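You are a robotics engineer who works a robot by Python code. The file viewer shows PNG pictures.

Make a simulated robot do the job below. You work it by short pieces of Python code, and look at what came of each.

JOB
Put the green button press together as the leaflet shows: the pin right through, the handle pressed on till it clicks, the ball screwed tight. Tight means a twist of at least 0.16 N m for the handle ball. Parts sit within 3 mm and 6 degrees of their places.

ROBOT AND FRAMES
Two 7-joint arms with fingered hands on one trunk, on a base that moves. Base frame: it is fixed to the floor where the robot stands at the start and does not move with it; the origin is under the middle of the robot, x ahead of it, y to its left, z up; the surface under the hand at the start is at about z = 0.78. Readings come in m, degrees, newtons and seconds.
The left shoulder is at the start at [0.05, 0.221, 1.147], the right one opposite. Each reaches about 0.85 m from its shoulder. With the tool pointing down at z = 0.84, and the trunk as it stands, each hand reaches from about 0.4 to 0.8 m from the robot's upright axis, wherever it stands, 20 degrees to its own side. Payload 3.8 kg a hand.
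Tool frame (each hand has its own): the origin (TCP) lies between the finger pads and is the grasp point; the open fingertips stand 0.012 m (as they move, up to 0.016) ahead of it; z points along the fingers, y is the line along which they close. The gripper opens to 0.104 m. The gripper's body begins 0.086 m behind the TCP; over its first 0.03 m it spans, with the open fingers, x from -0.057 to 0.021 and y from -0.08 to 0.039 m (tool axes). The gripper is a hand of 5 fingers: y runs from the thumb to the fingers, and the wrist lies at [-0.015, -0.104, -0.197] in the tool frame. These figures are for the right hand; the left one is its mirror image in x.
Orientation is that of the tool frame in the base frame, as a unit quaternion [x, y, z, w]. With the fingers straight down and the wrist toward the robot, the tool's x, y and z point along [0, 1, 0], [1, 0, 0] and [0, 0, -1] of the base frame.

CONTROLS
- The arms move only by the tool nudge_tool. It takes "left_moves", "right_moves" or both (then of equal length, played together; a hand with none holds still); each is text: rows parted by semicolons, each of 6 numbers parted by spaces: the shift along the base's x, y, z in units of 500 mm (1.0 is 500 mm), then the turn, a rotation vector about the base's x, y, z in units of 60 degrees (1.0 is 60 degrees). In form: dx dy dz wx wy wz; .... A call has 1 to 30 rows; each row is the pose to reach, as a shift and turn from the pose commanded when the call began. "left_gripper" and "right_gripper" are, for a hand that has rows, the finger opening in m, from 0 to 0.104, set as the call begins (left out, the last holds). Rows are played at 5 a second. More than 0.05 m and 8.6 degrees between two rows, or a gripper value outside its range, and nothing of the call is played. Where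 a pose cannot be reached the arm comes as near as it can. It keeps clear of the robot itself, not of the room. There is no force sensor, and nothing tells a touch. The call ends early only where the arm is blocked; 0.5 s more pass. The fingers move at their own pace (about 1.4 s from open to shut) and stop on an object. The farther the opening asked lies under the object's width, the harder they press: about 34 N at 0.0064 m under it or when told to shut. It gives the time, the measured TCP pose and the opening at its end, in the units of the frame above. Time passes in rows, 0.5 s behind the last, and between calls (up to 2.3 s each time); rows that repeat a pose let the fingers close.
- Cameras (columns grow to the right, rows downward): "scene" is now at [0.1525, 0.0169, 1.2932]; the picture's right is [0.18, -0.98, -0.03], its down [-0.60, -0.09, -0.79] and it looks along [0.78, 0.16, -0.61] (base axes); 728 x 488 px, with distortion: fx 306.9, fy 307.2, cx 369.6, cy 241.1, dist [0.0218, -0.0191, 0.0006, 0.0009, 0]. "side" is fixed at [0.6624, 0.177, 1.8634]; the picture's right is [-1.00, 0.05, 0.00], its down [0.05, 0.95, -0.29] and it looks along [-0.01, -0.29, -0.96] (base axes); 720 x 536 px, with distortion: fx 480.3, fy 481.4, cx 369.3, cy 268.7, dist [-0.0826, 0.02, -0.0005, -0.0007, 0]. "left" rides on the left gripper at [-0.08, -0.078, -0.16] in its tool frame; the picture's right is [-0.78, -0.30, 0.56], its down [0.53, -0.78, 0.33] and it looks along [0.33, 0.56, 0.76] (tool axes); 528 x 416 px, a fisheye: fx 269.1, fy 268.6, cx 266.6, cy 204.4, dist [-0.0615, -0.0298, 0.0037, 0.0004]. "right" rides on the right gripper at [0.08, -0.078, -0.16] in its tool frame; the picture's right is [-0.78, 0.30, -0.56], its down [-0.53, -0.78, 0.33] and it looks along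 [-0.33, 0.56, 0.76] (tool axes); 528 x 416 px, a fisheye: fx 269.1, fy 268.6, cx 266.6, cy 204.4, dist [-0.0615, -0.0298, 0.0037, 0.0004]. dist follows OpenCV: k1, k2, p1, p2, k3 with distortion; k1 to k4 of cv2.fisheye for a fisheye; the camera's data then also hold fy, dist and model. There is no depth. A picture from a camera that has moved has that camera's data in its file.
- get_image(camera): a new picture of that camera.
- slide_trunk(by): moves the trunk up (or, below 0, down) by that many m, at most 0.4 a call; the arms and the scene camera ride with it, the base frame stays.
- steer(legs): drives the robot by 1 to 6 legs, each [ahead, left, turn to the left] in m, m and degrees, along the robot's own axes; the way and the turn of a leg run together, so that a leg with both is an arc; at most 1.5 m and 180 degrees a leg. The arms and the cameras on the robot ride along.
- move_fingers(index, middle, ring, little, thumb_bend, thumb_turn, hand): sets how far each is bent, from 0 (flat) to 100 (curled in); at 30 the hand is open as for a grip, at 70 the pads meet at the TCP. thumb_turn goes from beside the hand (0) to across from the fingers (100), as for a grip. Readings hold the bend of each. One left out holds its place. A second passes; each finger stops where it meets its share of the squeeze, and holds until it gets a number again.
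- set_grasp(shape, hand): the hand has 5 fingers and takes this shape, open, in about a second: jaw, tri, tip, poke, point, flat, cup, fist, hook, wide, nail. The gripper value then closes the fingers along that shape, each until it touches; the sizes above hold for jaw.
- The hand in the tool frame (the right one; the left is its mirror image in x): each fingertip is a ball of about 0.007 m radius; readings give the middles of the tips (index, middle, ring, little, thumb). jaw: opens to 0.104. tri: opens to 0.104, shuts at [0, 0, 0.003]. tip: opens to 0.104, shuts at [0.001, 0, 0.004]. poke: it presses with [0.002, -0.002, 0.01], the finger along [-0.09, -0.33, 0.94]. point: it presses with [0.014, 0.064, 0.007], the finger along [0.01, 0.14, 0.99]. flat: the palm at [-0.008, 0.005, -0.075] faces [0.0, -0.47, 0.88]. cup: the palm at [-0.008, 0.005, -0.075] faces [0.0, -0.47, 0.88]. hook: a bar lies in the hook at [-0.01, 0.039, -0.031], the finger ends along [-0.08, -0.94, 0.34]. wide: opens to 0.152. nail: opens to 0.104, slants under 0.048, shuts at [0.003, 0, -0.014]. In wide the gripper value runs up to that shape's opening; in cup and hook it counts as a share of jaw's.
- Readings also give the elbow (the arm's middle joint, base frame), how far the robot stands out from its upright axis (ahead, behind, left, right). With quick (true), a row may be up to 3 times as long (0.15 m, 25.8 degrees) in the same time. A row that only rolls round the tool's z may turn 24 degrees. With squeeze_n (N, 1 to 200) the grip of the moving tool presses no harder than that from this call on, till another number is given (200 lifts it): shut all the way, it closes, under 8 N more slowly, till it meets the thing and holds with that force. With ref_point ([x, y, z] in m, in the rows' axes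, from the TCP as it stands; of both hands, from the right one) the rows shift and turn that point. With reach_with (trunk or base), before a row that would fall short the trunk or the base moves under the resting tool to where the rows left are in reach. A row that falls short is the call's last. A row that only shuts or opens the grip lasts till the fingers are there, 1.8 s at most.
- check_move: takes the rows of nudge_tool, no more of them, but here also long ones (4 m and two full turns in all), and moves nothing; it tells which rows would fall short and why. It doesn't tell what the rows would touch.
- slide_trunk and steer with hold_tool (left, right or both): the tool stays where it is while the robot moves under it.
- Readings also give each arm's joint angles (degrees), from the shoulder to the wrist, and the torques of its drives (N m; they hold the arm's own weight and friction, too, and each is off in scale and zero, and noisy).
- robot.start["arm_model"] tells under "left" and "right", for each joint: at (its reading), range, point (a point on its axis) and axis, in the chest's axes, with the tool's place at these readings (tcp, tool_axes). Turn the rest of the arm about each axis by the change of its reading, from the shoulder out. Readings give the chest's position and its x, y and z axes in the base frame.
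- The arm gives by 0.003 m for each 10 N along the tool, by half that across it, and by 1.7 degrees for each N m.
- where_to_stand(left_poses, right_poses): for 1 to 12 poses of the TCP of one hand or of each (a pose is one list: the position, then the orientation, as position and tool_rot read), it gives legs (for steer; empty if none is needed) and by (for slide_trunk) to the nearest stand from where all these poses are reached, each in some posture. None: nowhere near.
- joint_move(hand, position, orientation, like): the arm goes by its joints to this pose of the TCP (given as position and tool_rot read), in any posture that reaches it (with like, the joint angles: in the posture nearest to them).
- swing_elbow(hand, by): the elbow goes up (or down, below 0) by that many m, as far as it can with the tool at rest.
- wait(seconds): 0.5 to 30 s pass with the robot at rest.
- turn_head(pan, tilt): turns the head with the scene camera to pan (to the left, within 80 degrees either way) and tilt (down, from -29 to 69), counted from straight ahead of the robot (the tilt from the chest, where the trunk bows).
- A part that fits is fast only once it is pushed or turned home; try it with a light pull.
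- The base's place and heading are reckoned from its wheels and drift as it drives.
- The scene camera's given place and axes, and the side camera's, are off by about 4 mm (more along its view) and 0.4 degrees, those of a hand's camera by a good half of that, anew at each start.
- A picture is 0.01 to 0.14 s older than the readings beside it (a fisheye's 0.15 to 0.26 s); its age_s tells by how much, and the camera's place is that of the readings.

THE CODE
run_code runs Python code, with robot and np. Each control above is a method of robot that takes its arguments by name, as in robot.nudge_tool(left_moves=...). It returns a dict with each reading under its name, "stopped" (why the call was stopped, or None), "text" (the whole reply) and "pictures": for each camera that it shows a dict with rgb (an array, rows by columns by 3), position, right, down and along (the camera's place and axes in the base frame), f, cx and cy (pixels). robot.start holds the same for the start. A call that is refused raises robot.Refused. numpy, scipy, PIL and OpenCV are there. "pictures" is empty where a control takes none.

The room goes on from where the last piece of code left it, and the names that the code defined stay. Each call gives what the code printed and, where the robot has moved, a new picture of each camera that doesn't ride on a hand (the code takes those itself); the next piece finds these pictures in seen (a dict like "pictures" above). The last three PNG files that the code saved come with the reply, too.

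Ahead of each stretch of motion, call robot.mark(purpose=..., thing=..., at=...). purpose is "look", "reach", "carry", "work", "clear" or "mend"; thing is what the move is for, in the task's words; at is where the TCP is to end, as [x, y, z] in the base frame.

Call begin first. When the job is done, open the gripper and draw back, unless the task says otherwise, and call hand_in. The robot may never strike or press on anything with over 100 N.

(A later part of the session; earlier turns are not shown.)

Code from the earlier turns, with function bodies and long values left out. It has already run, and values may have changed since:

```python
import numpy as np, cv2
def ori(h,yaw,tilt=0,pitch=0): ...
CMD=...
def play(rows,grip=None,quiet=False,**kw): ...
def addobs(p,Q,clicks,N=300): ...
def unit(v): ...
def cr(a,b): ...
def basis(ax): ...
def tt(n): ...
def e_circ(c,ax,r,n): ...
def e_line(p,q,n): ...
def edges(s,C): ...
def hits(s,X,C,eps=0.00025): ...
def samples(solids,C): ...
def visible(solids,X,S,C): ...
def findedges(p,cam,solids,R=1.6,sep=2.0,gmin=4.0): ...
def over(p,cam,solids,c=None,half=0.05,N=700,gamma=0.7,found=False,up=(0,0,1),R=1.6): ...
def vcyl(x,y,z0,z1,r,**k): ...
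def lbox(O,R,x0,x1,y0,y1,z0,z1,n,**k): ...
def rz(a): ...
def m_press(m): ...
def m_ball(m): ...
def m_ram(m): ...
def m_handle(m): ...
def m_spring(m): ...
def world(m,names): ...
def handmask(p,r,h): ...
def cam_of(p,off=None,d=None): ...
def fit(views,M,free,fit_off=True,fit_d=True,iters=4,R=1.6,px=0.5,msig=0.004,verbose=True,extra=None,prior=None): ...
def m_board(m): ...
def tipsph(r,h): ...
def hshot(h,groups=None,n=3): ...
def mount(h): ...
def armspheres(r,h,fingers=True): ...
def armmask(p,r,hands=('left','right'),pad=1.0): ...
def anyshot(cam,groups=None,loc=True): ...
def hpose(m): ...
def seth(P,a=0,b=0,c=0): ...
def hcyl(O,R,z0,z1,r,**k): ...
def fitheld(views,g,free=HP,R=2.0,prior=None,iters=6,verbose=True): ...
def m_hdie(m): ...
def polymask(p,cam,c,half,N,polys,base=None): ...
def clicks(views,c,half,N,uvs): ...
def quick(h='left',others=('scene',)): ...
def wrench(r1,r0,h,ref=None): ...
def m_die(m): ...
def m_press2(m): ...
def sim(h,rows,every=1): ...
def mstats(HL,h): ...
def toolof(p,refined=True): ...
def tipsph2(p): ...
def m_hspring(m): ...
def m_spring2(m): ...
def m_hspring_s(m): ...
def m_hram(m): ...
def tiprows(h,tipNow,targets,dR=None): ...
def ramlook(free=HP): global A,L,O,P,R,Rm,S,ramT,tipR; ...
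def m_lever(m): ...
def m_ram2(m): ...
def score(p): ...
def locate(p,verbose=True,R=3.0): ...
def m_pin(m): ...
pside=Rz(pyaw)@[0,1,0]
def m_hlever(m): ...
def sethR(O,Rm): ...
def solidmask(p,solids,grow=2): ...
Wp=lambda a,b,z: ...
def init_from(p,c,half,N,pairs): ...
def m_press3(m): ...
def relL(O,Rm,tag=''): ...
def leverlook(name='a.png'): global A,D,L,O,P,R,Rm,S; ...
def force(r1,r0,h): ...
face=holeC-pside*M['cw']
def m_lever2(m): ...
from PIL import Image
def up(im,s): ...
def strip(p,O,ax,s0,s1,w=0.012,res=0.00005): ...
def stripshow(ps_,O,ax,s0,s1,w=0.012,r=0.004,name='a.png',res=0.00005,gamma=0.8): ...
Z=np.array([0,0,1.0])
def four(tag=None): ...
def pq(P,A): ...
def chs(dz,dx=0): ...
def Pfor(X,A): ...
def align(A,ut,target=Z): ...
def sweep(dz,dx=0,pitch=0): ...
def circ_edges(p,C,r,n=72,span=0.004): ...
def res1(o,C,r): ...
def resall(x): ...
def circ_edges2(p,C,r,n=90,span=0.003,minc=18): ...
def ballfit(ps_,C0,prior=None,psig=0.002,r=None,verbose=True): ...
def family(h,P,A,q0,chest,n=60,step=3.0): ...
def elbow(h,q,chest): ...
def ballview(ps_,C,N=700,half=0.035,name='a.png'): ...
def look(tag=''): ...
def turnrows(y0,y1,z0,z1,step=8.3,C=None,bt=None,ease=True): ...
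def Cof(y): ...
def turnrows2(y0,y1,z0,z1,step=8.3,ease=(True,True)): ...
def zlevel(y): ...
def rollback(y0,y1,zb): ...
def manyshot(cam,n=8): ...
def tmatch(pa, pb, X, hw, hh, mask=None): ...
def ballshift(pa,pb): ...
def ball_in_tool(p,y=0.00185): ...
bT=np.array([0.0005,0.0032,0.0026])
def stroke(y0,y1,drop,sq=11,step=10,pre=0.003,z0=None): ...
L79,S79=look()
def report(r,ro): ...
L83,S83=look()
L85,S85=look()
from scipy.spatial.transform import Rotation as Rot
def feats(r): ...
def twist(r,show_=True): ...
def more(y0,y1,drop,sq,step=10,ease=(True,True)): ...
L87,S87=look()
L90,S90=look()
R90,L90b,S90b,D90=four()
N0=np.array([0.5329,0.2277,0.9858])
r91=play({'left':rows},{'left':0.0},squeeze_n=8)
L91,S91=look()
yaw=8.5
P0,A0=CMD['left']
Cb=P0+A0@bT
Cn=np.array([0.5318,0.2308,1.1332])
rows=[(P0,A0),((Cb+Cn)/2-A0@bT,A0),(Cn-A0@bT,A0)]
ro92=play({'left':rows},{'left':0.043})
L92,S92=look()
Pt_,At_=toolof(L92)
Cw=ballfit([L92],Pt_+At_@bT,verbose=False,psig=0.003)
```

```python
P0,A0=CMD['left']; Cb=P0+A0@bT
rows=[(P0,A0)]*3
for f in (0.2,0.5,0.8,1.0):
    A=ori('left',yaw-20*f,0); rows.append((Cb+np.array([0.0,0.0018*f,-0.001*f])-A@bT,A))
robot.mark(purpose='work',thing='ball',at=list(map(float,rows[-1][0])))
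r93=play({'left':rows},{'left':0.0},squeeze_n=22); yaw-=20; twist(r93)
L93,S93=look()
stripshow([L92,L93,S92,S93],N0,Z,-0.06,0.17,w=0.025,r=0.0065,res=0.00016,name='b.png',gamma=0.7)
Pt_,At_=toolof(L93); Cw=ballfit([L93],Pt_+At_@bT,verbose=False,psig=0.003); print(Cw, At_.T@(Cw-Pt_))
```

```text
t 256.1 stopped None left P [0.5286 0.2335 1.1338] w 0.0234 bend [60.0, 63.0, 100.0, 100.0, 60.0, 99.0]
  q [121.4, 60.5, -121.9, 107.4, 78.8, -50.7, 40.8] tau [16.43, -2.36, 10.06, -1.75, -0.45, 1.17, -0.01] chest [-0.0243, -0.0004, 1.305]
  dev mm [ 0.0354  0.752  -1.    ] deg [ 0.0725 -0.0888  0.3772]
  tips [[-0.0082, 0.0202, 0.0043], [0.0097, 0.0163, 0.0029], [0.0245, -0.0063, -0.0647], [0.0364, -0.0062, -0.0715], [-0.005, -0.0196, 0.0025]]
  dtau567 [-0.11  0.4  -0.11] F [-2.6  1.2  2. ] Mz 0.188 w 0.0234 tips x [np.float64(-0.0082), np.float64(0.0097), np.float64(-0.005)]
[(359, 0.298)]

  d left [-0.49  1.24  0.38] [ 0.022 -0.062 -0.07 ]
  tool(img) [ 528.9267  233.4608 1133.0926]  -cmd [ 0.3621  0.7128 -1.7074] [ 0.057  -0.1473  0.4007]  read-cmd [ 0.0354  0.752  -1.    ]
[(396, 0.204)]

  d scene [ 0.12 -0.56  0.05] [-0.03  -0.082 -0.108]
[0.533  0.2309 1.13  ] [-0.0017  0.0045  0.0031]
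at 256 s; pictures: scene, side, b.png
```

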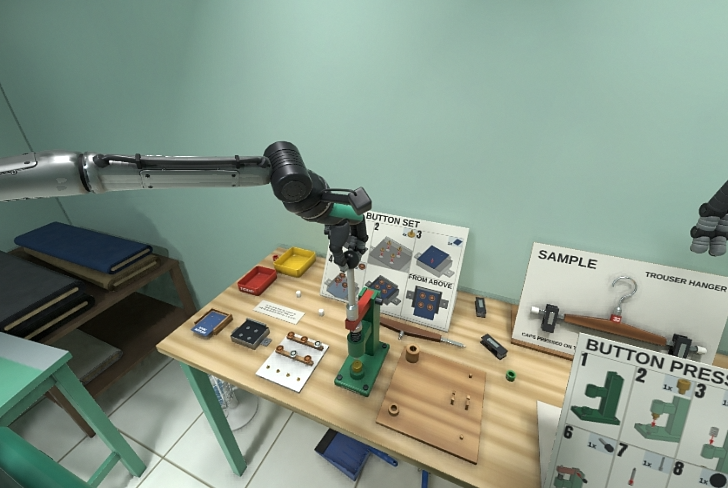

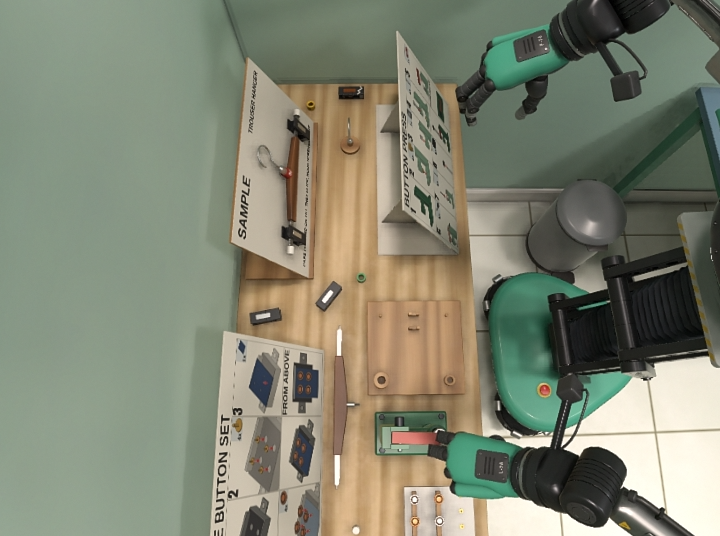

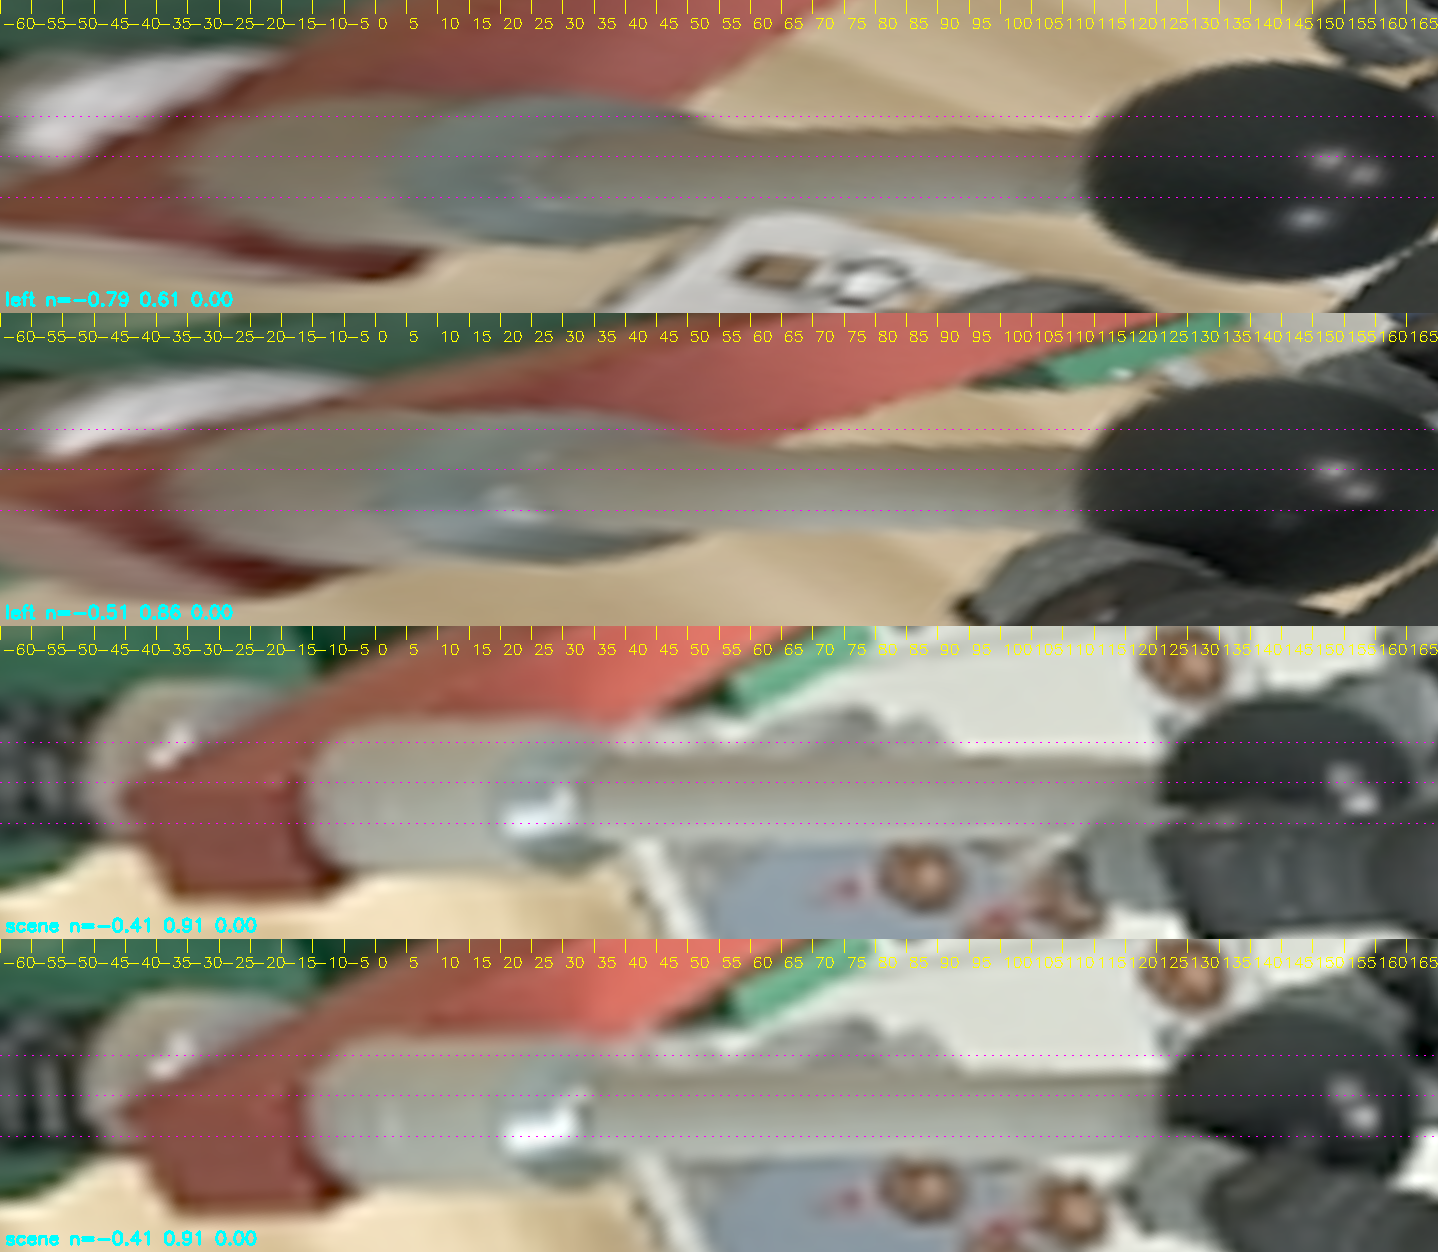

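```python
P0,A0=CMD['left']; Cb=P0+A0@bT
rows=[]
for f in (0.25,0.55,0.85,1.0):
    A=ori('left',yaw-18*f,0); rows.append((Cb+np.array([-0.0003*f,0.0008*f,0])-A@bT,A))
robot.mark(purpose='work',thing='ball',at=list(map(float,rows[-1][0])))
r94=play({'left':rows},{'left':0.0},squeeze_n=22); yaw-=18; twist(r94)
L94,S94=look()
stripshow([L93,L94,S93,S94],N0,Z,-0.06,0.17,w=0.025,r=0.0065,res=0.00016,name='b.png',gamma=0.7)
Pt_,At_=toolof(L94); Cw=ballfit([L94],Pt_+At_@bT,verbose=False,psig=0.003); print(Cw, At_.T@(Cw-Pt_))
```

```text
t 258.1 stopped None left P [0.5304 0.2344 1.1328] w 0.0227 bend [59.0, 64.0, 100.0, 100.0, 61.0, 100.0]
  q [119.8, 62.0, -120.1, 102.6, 95.3, -46.3, 10.9] tau [18.0, -3.39, 11.33, -0.55, 0.42, 1.46, -0.13] chest [-0.0213, 0.0011, 1.3026]
  dev mm [ 1.9314 -0.1406 -2.    ] deg [-0.099  -0.0578  0.9949]
  tips [[-0.009, 0.0209, 0.0037], [0.0088, 0.016, 0.0024], [0.0254, -0.0036, -0.0658], [0.037, -0.0049, -0.0713], [-0.0022, -0.019, 0.0029]]
  dtau567 [ 0.49  0.48 -0.23] F [-0.7  4.2  2. ] Mz 0.450 w 0.0227 tips x [np.float64(-0.009), np.float64(0.0088), np.float64(-0.0022)]
[(238, 0.381)]

  d left [0.12 1.03 0.53] [ 0.081 -0.069 -0.034]
  tool(img) [ 529.7428  234.3203 1132.3552]  -cmd [ 1.2742 -0.2203 -2.4448] [-0.1589  0.0808  1.0187]  read-cmd [ 1.9314 -0.1406 -2.    ]
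[(401, 0.23)]

  d scene [ 0.05 -0.64  0.08] [-0.034 -0.076 -0.076]
[0.5327 0.2296 1.1302] [-0.0028  0.0049  0.0022]
at 258 s; pictures: scene, side, b.png
```

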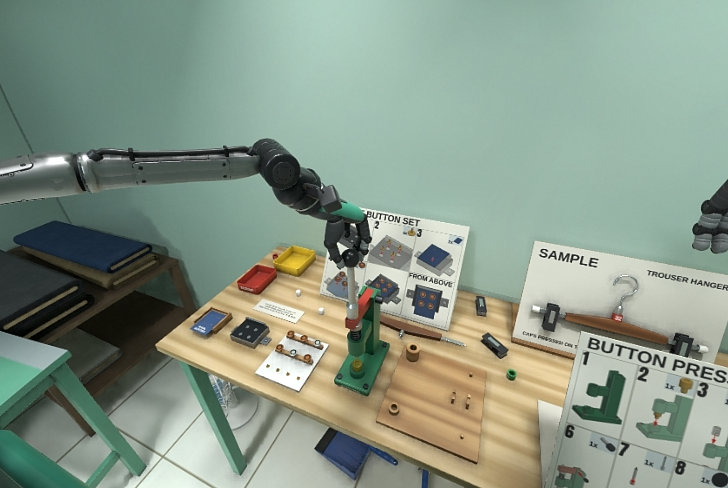

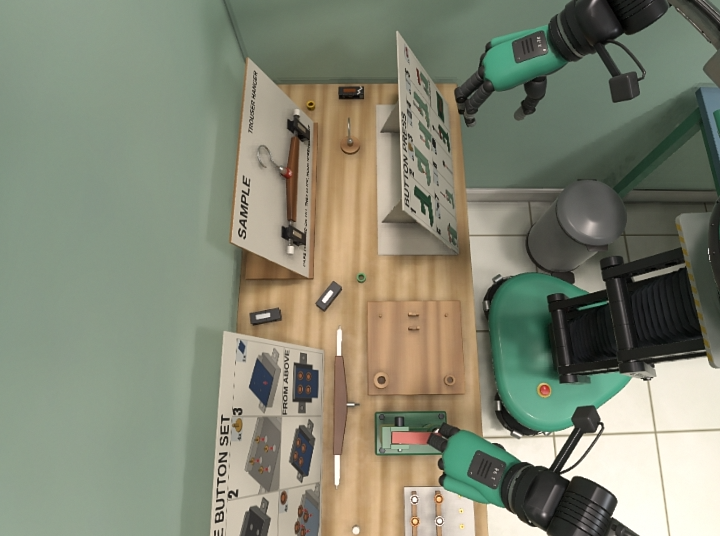

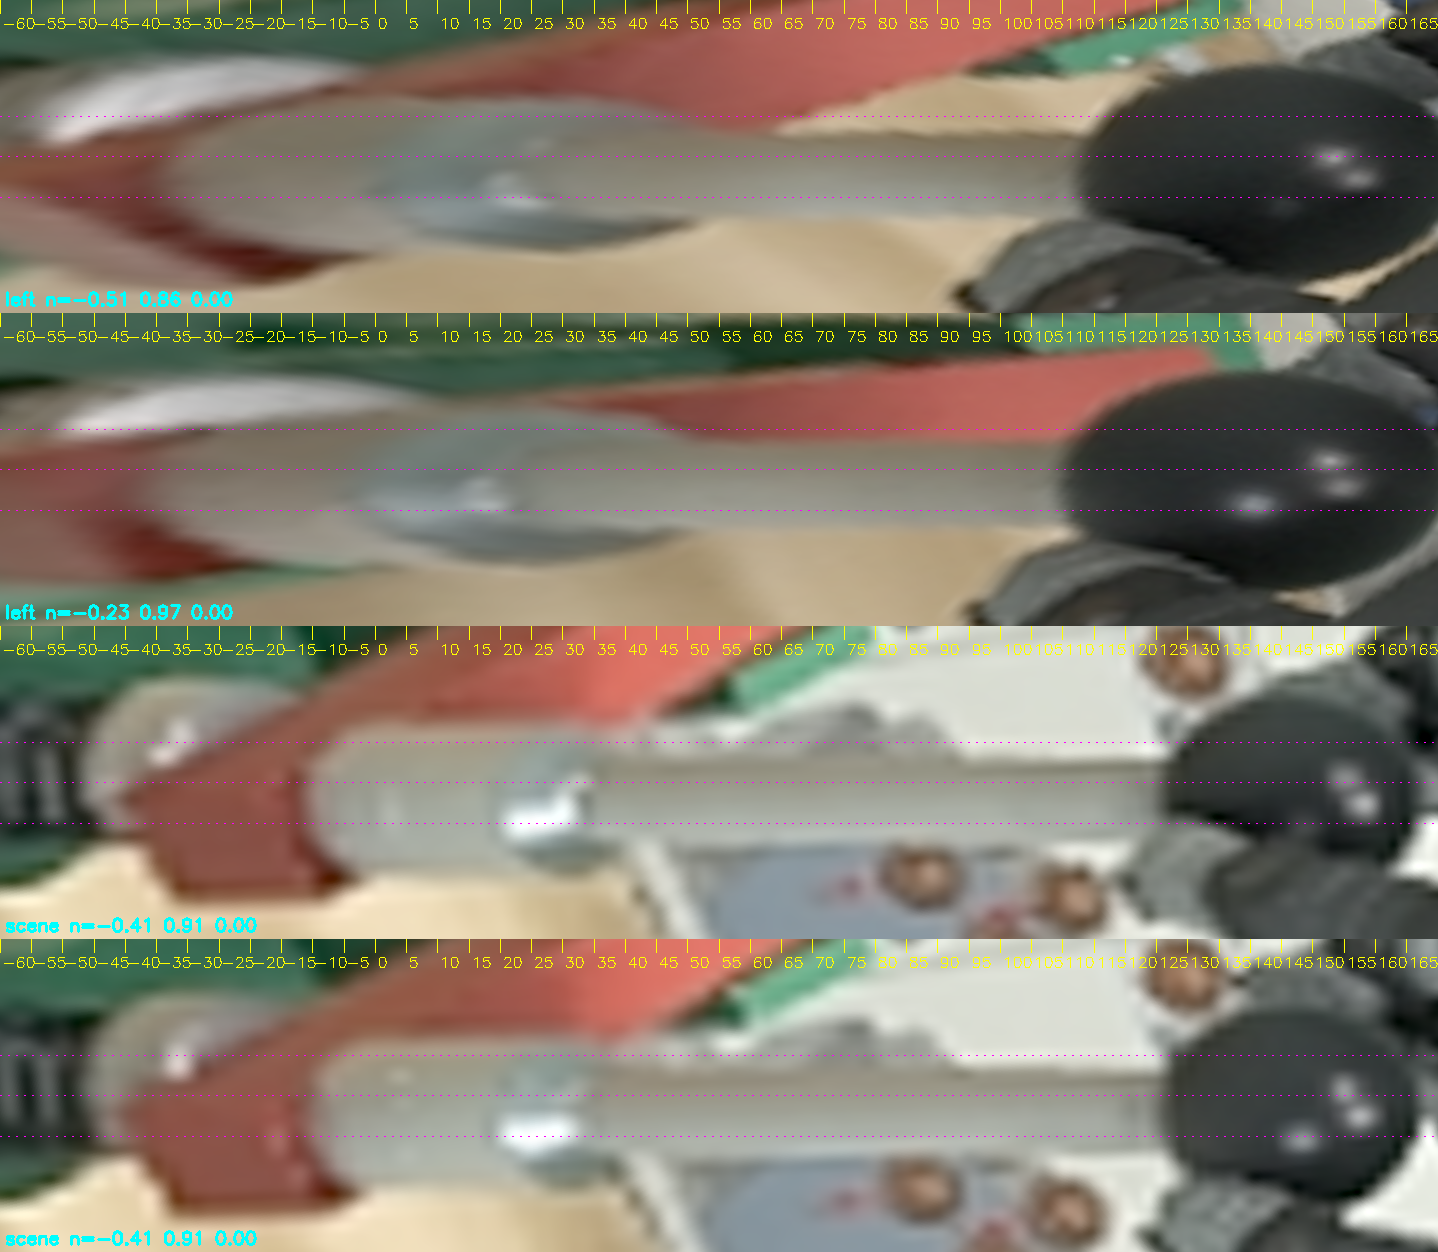

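```python
P0,A0=CMD['left']; Cb=P0+A0@bT; print(Cb,yaw)
Cn=np.array([0.5315,0.2302,1.1335])
robot.mark(purpose='work',thing='handle',at=list(map(float,Cn+[0,-0.0033,0]-A0@bT)))
ro95=play({'left':[(P0,A0),(Cn-A0@bT,A0)]},{'left':0.040},quiet=True); twist(ro95); print(ro95['left_position'],ro95['left_joint torques']); report(r94,ro95)
L95,S95=look()
Pt_,At_=toolof(L95); Cw=ballfit([L95],Pt_+At_@bT,verbose=False,psig=0.003); print(Cw, At_.T@(Cw-Pt_))
off=Cw-(Pt_+At_@bT); off[2]=0; off=np.clip(off,-0.002,0.002); Cn=Cn+off*0.7
dy=0.2274-Cw[1]-0.0005; print('dy',dy,off)
rows=[(Cn-A0@bT,A0)]*2
piv=np.array([0.613,Cn[1],0.9742])
for th,f in ((1.0,0.2),(2.0,0.7),(1.7,1.05),(0.7,1.0),(-0.1,1.0)):
    Rm=Rot.from_rotvec(np.radians(th)*pside).as_matrix(); A=Rm@ori('left',yaw+2*f,0)
    rows.append((piv+Rm@(Cn-piv)+[0,dy*f,0]-A@bT,A))
r95=play({'left':rows},{'left':0.0},squeeze_n=8); yaw+=2; twist(r95)
L96,S96=look()
stripshow([L95,L96,S95,S96],N0,Z,-0.06,0.17,w=0.025,r=0.0065,res=0.00016,name='b.png',gamma=0.7)
Pt_,At_=toolof(L96); Cw=ballfit([L96],Pt_+At_@bT,verbose=False,psig=0.003); print(Cw, At_.T@(Cw-Pt_))
```

```text
[0.5315 0.2334 1.1322] -29.5
  dtau567 [-0.08  0.    0.04] F [-1.2  0.3  2. ] Mz -0.065 w 0.0391 tips x [np.float64(-0.0079), np.float64(0.0088), np.float64(0.0004)]
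[0.5279, 0.2307, 1.1354] [14.44, -2.74, 7.92, -1.12, -0.14, 0.99, 0.14]
dtau [ 3.56 -0.65  3.41  0.57  0.56  0.47 -0.27] F [ 3.9  0.7 -8.5] Mz on hand 0.488 +- 0.040 res [-0.3  0.1 -0.1 -1.5  1.1  0.1 -0.3]
[(234, 0.408)]

  d left [ 0.88 -0.29 -0.75] [ 0.03  -0.095  0.023]
  tool(img) [ 527.944   230.548  1136.4118]  -cmd [-0.5246 -0.7926  0.3118] [-0.0178  0.3051  0.1591]  read-cmd [-0.5686 -0.6406 -0.7   ]
[(394, 0.224)]

  d scene [ 0.06 -0.57  0.04] [-0.029 -0.075 -0.079]
[0.5323 0.2294 1.1307] [0.0011 0.0044 0.0056]
dy -0.0024758323934722932 [ 0.0013 -0.      0.    ]
t 262.9 stopped None left P [0.5276 0.2294 1.1361] w 0.0278 bend [59.0, 60.0, 100.0, 100.0, 59.0, 100.0]
  q [120.6, 60.8, -121.3, 102.7, 94.6, -46.1, 13.4] tau [17.24, -2.35, 9.59, -1.5, -0.16, 1.35, 0.15] chest [-0.0238, 0.0004, 1.3054]
  dev mm [-1.4865  0.6572  0.1462] deg [-0.0167  0.3552  0.0169]
  tips [[-0.0089, 0.0226, 0.0041], [0.0084, 0.0202, 0.0041], [0.0246, -0.0053, -0.065], [0.0371, -0.0064, -0.0702], [-0.0002, -0.022, 0.003]]
  dtau567 [-0.06  0.37  0.05] F [-2.6  1.5  2. ] Mz -0.033 w 0.0278 tips x [np.float64(-0.0089), np.float64(0.0084), np.float64(-0.0002)]
[(276, 0.317)]

  d left [-0.65 -0.37 -0.59] [ 0.026 -0.101 -0.053]
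  tool(img) [ 528.9283  229.3236 1137.4082]  -cmd [-0.1582  0.5807  1.4544] [0.0715 0.4674 0.1197]  read-cmd [-1.4865  0.6572  0.1462]
[(395, 0.194)]

  d scene [ 0.   -0.58  0.04] [-0.035 -0.066 -0.061]
[0.5335 0.2284 1.1316] [0.0013 0.0046 0.0058]
at 263 s; pictures: scene, side, b.png
```

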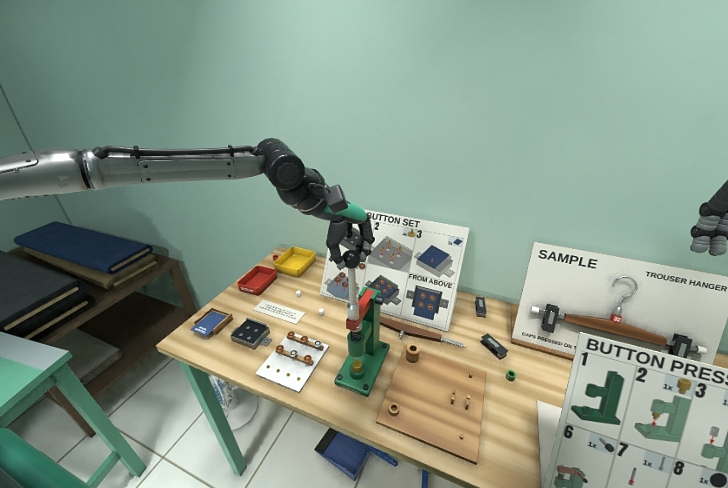

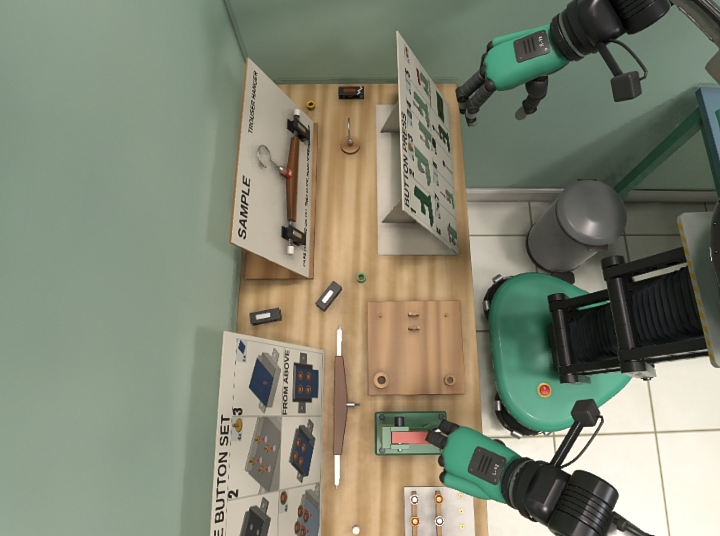

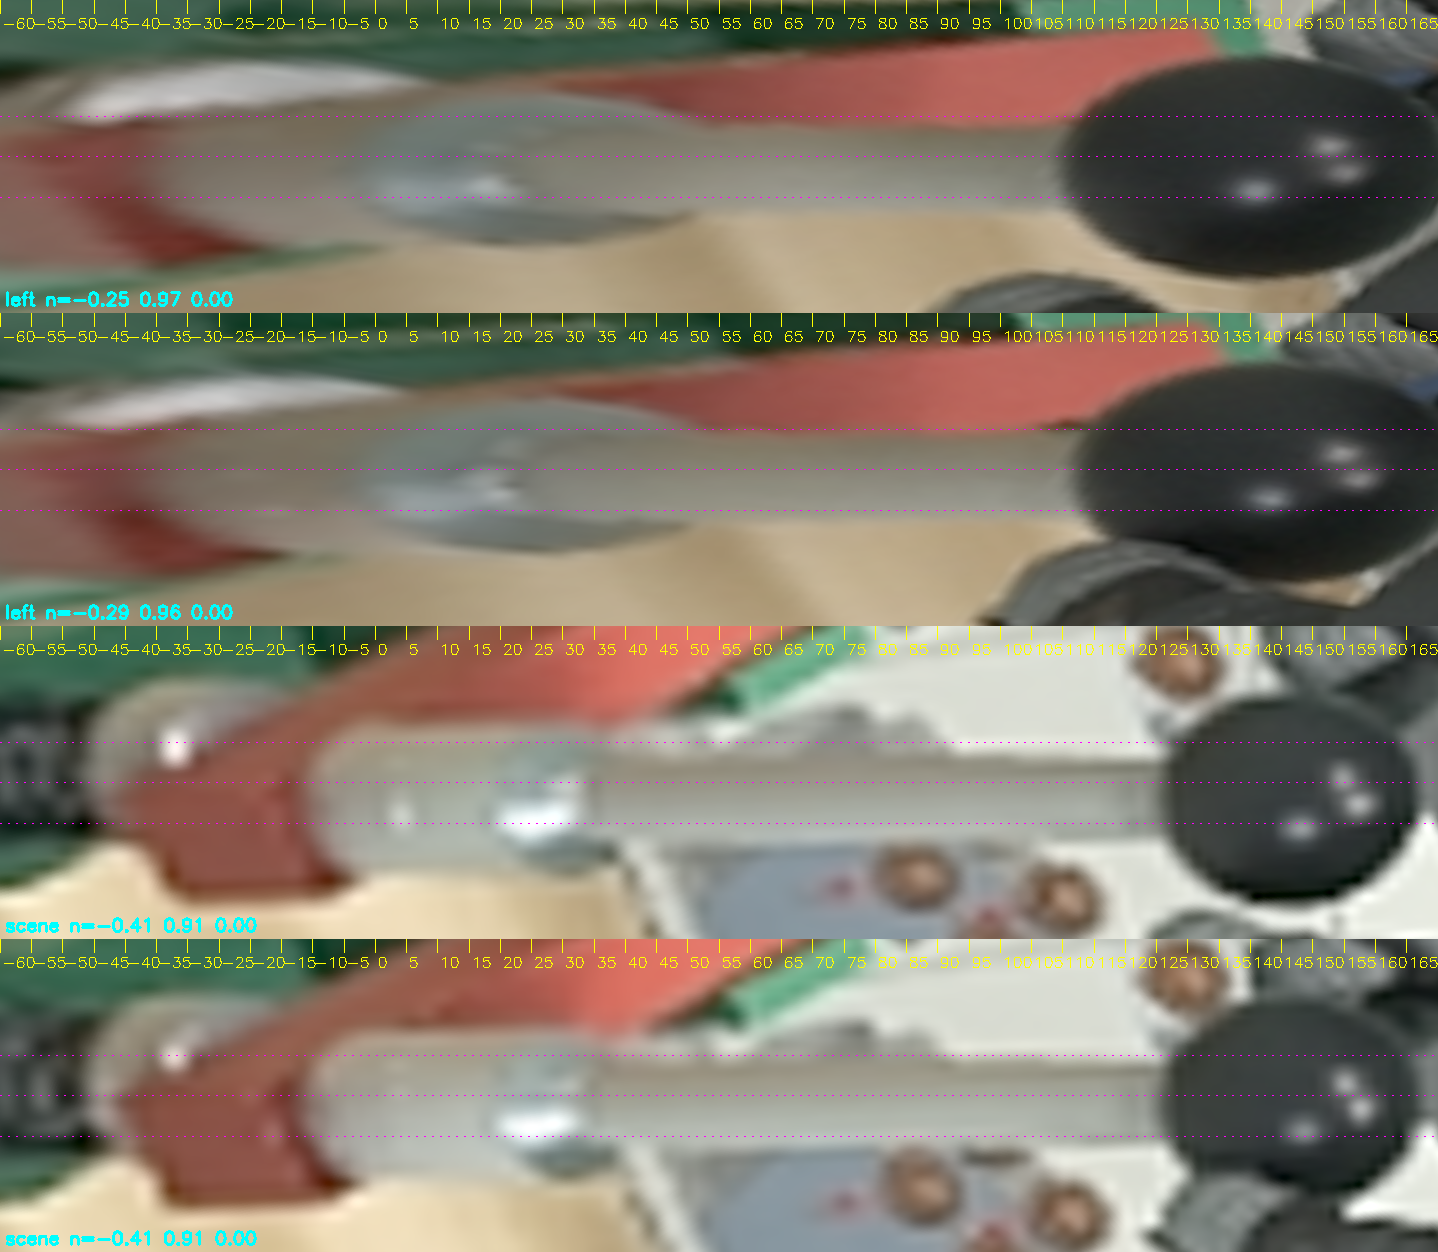

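```python
R96,L96b,S96b,D96=four()
stripshow([L96,L92,S96,D96,R96],face,pside,-0.03,0.06,w=0.016,r=0.0085,res=0.00009,name='b.png',gamma=0.7)
Image.fromarray(L96['rgb']).resize((1056,832),Image.LANCZOS).save('a.png')
```

```text
[(464, 0.209)]

  d right [ 0.17 -0.35 -0.41] [-0.033 -0.033 -0.005]
  tool(img) [ 460.8303 -220.3246 1278.807 ]  -cmd [ 0.8303 -0.3246 -1.193 ] [-0.018  -0.3138 -0.1847]  read-cmd [ 0.  -0.5  1.3]
[(226, 0.279)]

  d left [-0.79 -0.46 -0.11] [ 0.036 -0.123 -0.038]
[(419, 0.179)]

  d scene [ 0.01 -0.49  0.04] [-0.039 -0.055 -0.038]
at 263 s; pictures: b.png, a.png
```

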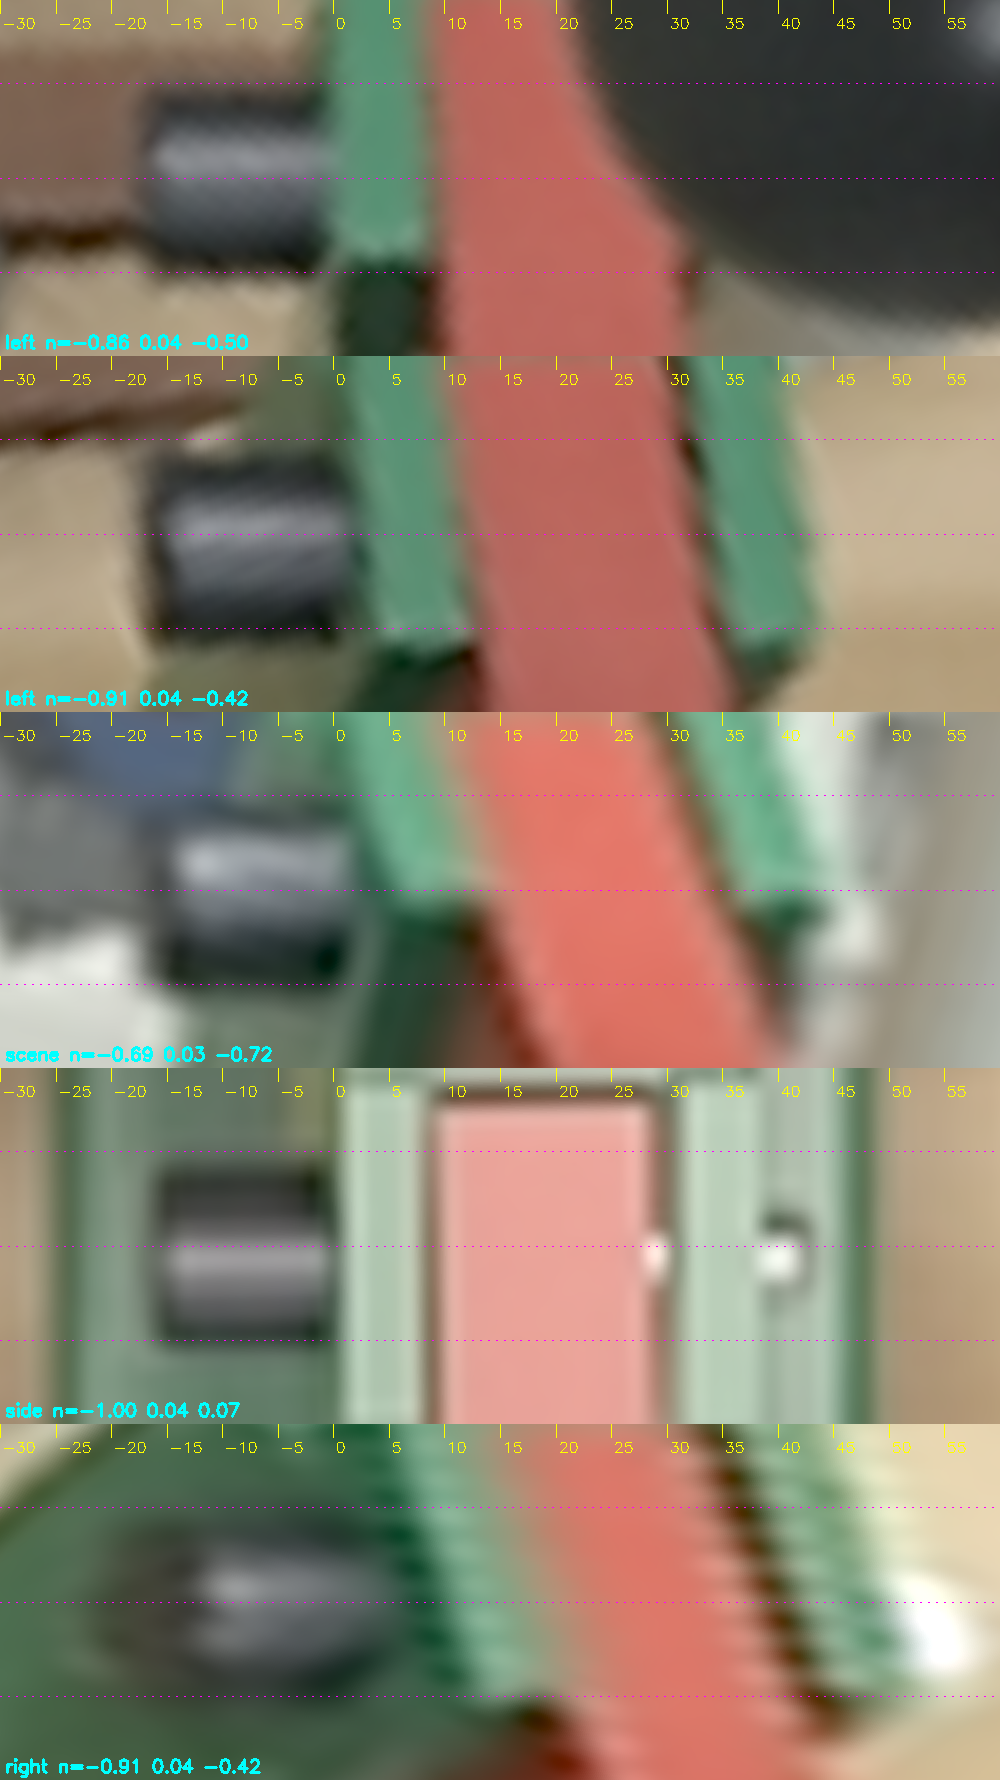

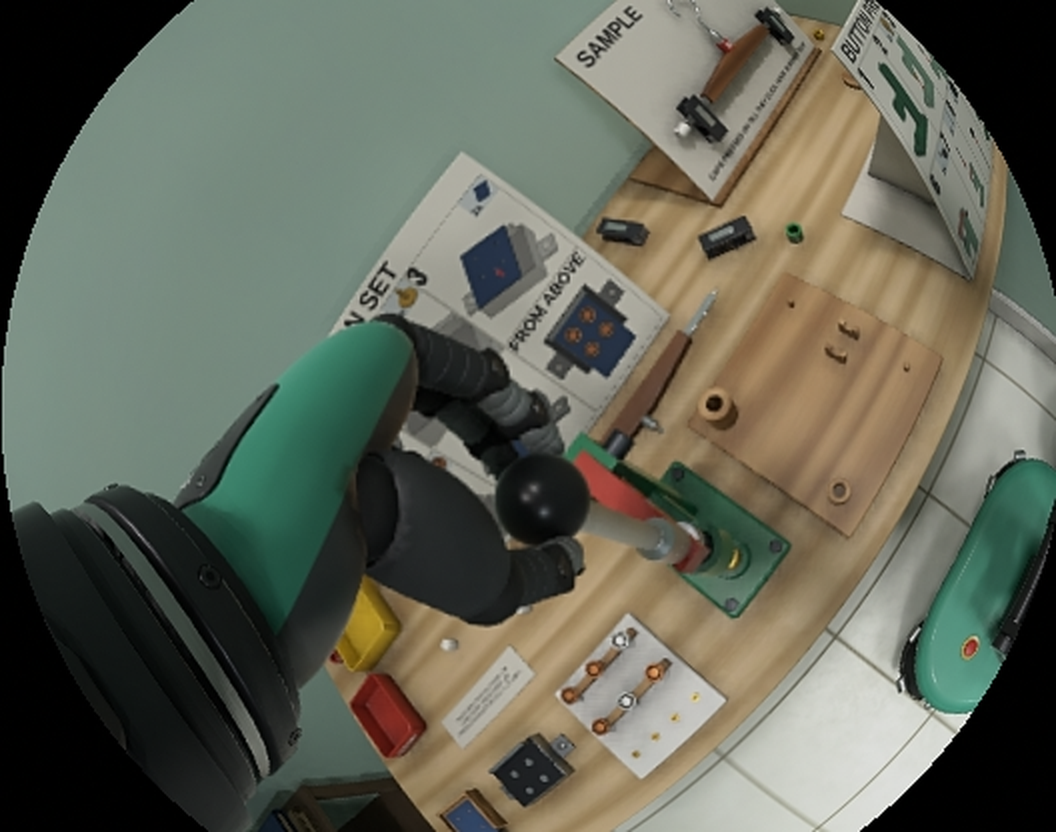

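```python
P0,A0=CMD['left']
ctrl=np.array([P0,P0+[0,0,0.05],P0+[0,0,0.085],P0+[-0.055,0.075,0.095]])
rows=[(P0,A0)]*2
for t in (0.07,0.2,0.36,0.53,0.69,0.83,0.94,1.0):
    b=np.array([(1-t)**3,3*t*(1-t)**2,3*t*t*(1-t),t**3]); rows.append((b@ctrl,A0))
print(np.round([r_[0]-P0 for r_ in rows],3))
txt=';'.join(' '.join('%.4f'%v for v in np.r_[(p_-P0)/0.5,0,0,0]) for p_,_ in rows)
c=robot.check_move(left_moves=txt); print(c['text'][:500])
```

```text
[[ 0.     0.     0.   ]
 [ 0.     0.     0.   ]
 [-0.     0.     0.01 ]
 [-0.     0.001  0.028]
 [-0.003  0.003  0.048]
 [-0.008  0.011  0.065]
 [-0.018  0.025  0.079]
 [-0.031  0.043  0.088]
 [-0.046  0.062  0.093]
 [-0.055  0.075  0.095]]
every row is in reach
left fingertips at the last pose, as now bent (base frame): [[0.489, 0.285, 1.227], [0.496, 0.302, 1.227], [0.481, 0.328, 1.296], [0.485, 0.339, 1.302], [0.454, 0.314, 1.228]]
at 263 s; pictures: scene, side
```

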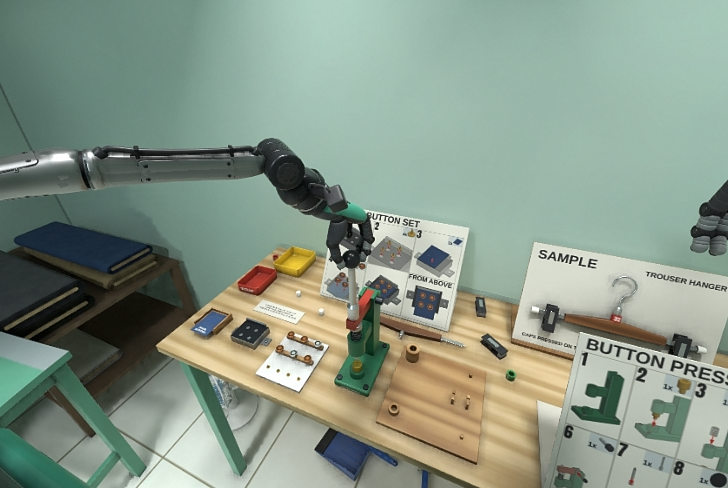

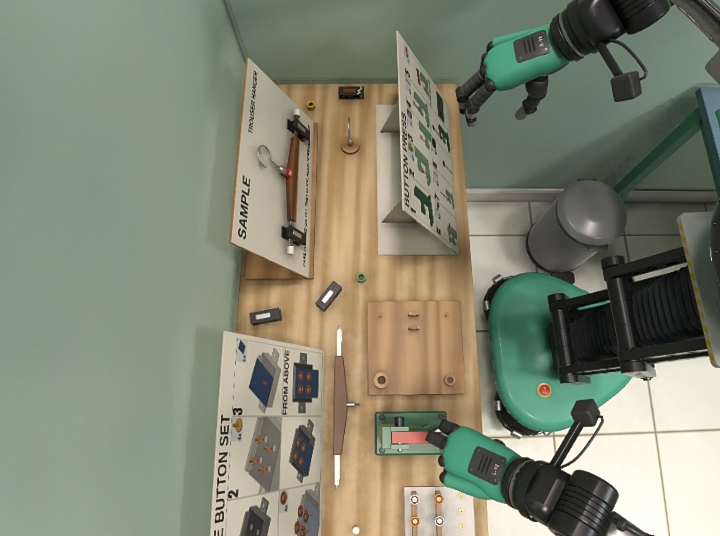

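```python
robot.mark(purpose='clear',thing='ball',at=list(map(float,rows[-1][0])))
r97=play({'left':rows},{'left':0.075})
R97,L97,S97,D97=four()
stripshow([L97,S97,R97],N0,Z,-0.21,0.175,w=0.035,r=0.0065,res=0.00022,name='b.png',gamma=0.7)
stripshow([L97,S97,D97],face,pside,-0.03,0.06,w=0.016,r=0.0085,res=0.00009,name='c.png',gamma=0.7)
Image.fromarray(L97['rgb']).resize((1056,832),Image.LANCZOS).save('a.png')
print(ballfit([L97,S97],np.array([0.533,0.229,1.1315]),verbose=False,psig=0.005))
print(ballfit([S97,D97],np.array([0.533,0.229,1.1315]),verbose=False,psig=0.005))
```

```text
t 266.7 stopped None left P [0.4742 0.3017 1.2313] w 0.0758 bend [41.0, 42.0, 95.0, 96.0, 41.0, 99.0]
  q [132.0, 76.5, -115.1, 107.2, 101.1, -64.4, 2.8] tau [10.89, -5.24, 7.66, -1.33, 0.05, 0.83, 0.11] chest [-0.0239, 0.0, 1.3055]
  dev mm [ 0.1135 -2.0428  0.3462] deg [ 0.144  -0.3513  0.0171]
  tips [[-0.0087, 0.0436, 0.0037], [0.0096, 0.044, 0.0038], [0.0257, -0.0077, -0.0545], [0.0367, -0.008, -0.0616], [-0.0001, -0.0461, 0.0027]]
[(467, 0.188)]

  d right [ 0.15 -0.36 -0.79] [-0.029 -0.011  0.001]
  tool(img) [ 460.5062 -220.5964 1279.2378]  -cmd [ 0.5062 -0.5964 -0.7622] [ 0.0152 -0.3102 -0.1899]  read-cmd [-0.1 -1.   1.5]
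[(211, 0.277)]

  d left [ 0.23  1.05 -0.31] [ 0.064 -0.061  0.034]
[(405, 0.198)]

  d scene [-0.15 -0.51 -0.06] [-0.026 -0.036 -0.032]
[0.5316 0.2282 1.1325]
[0.533  0.2296 1.1312]
at 267 s; pictures: scene, side, b.png, c.png, a.png
```

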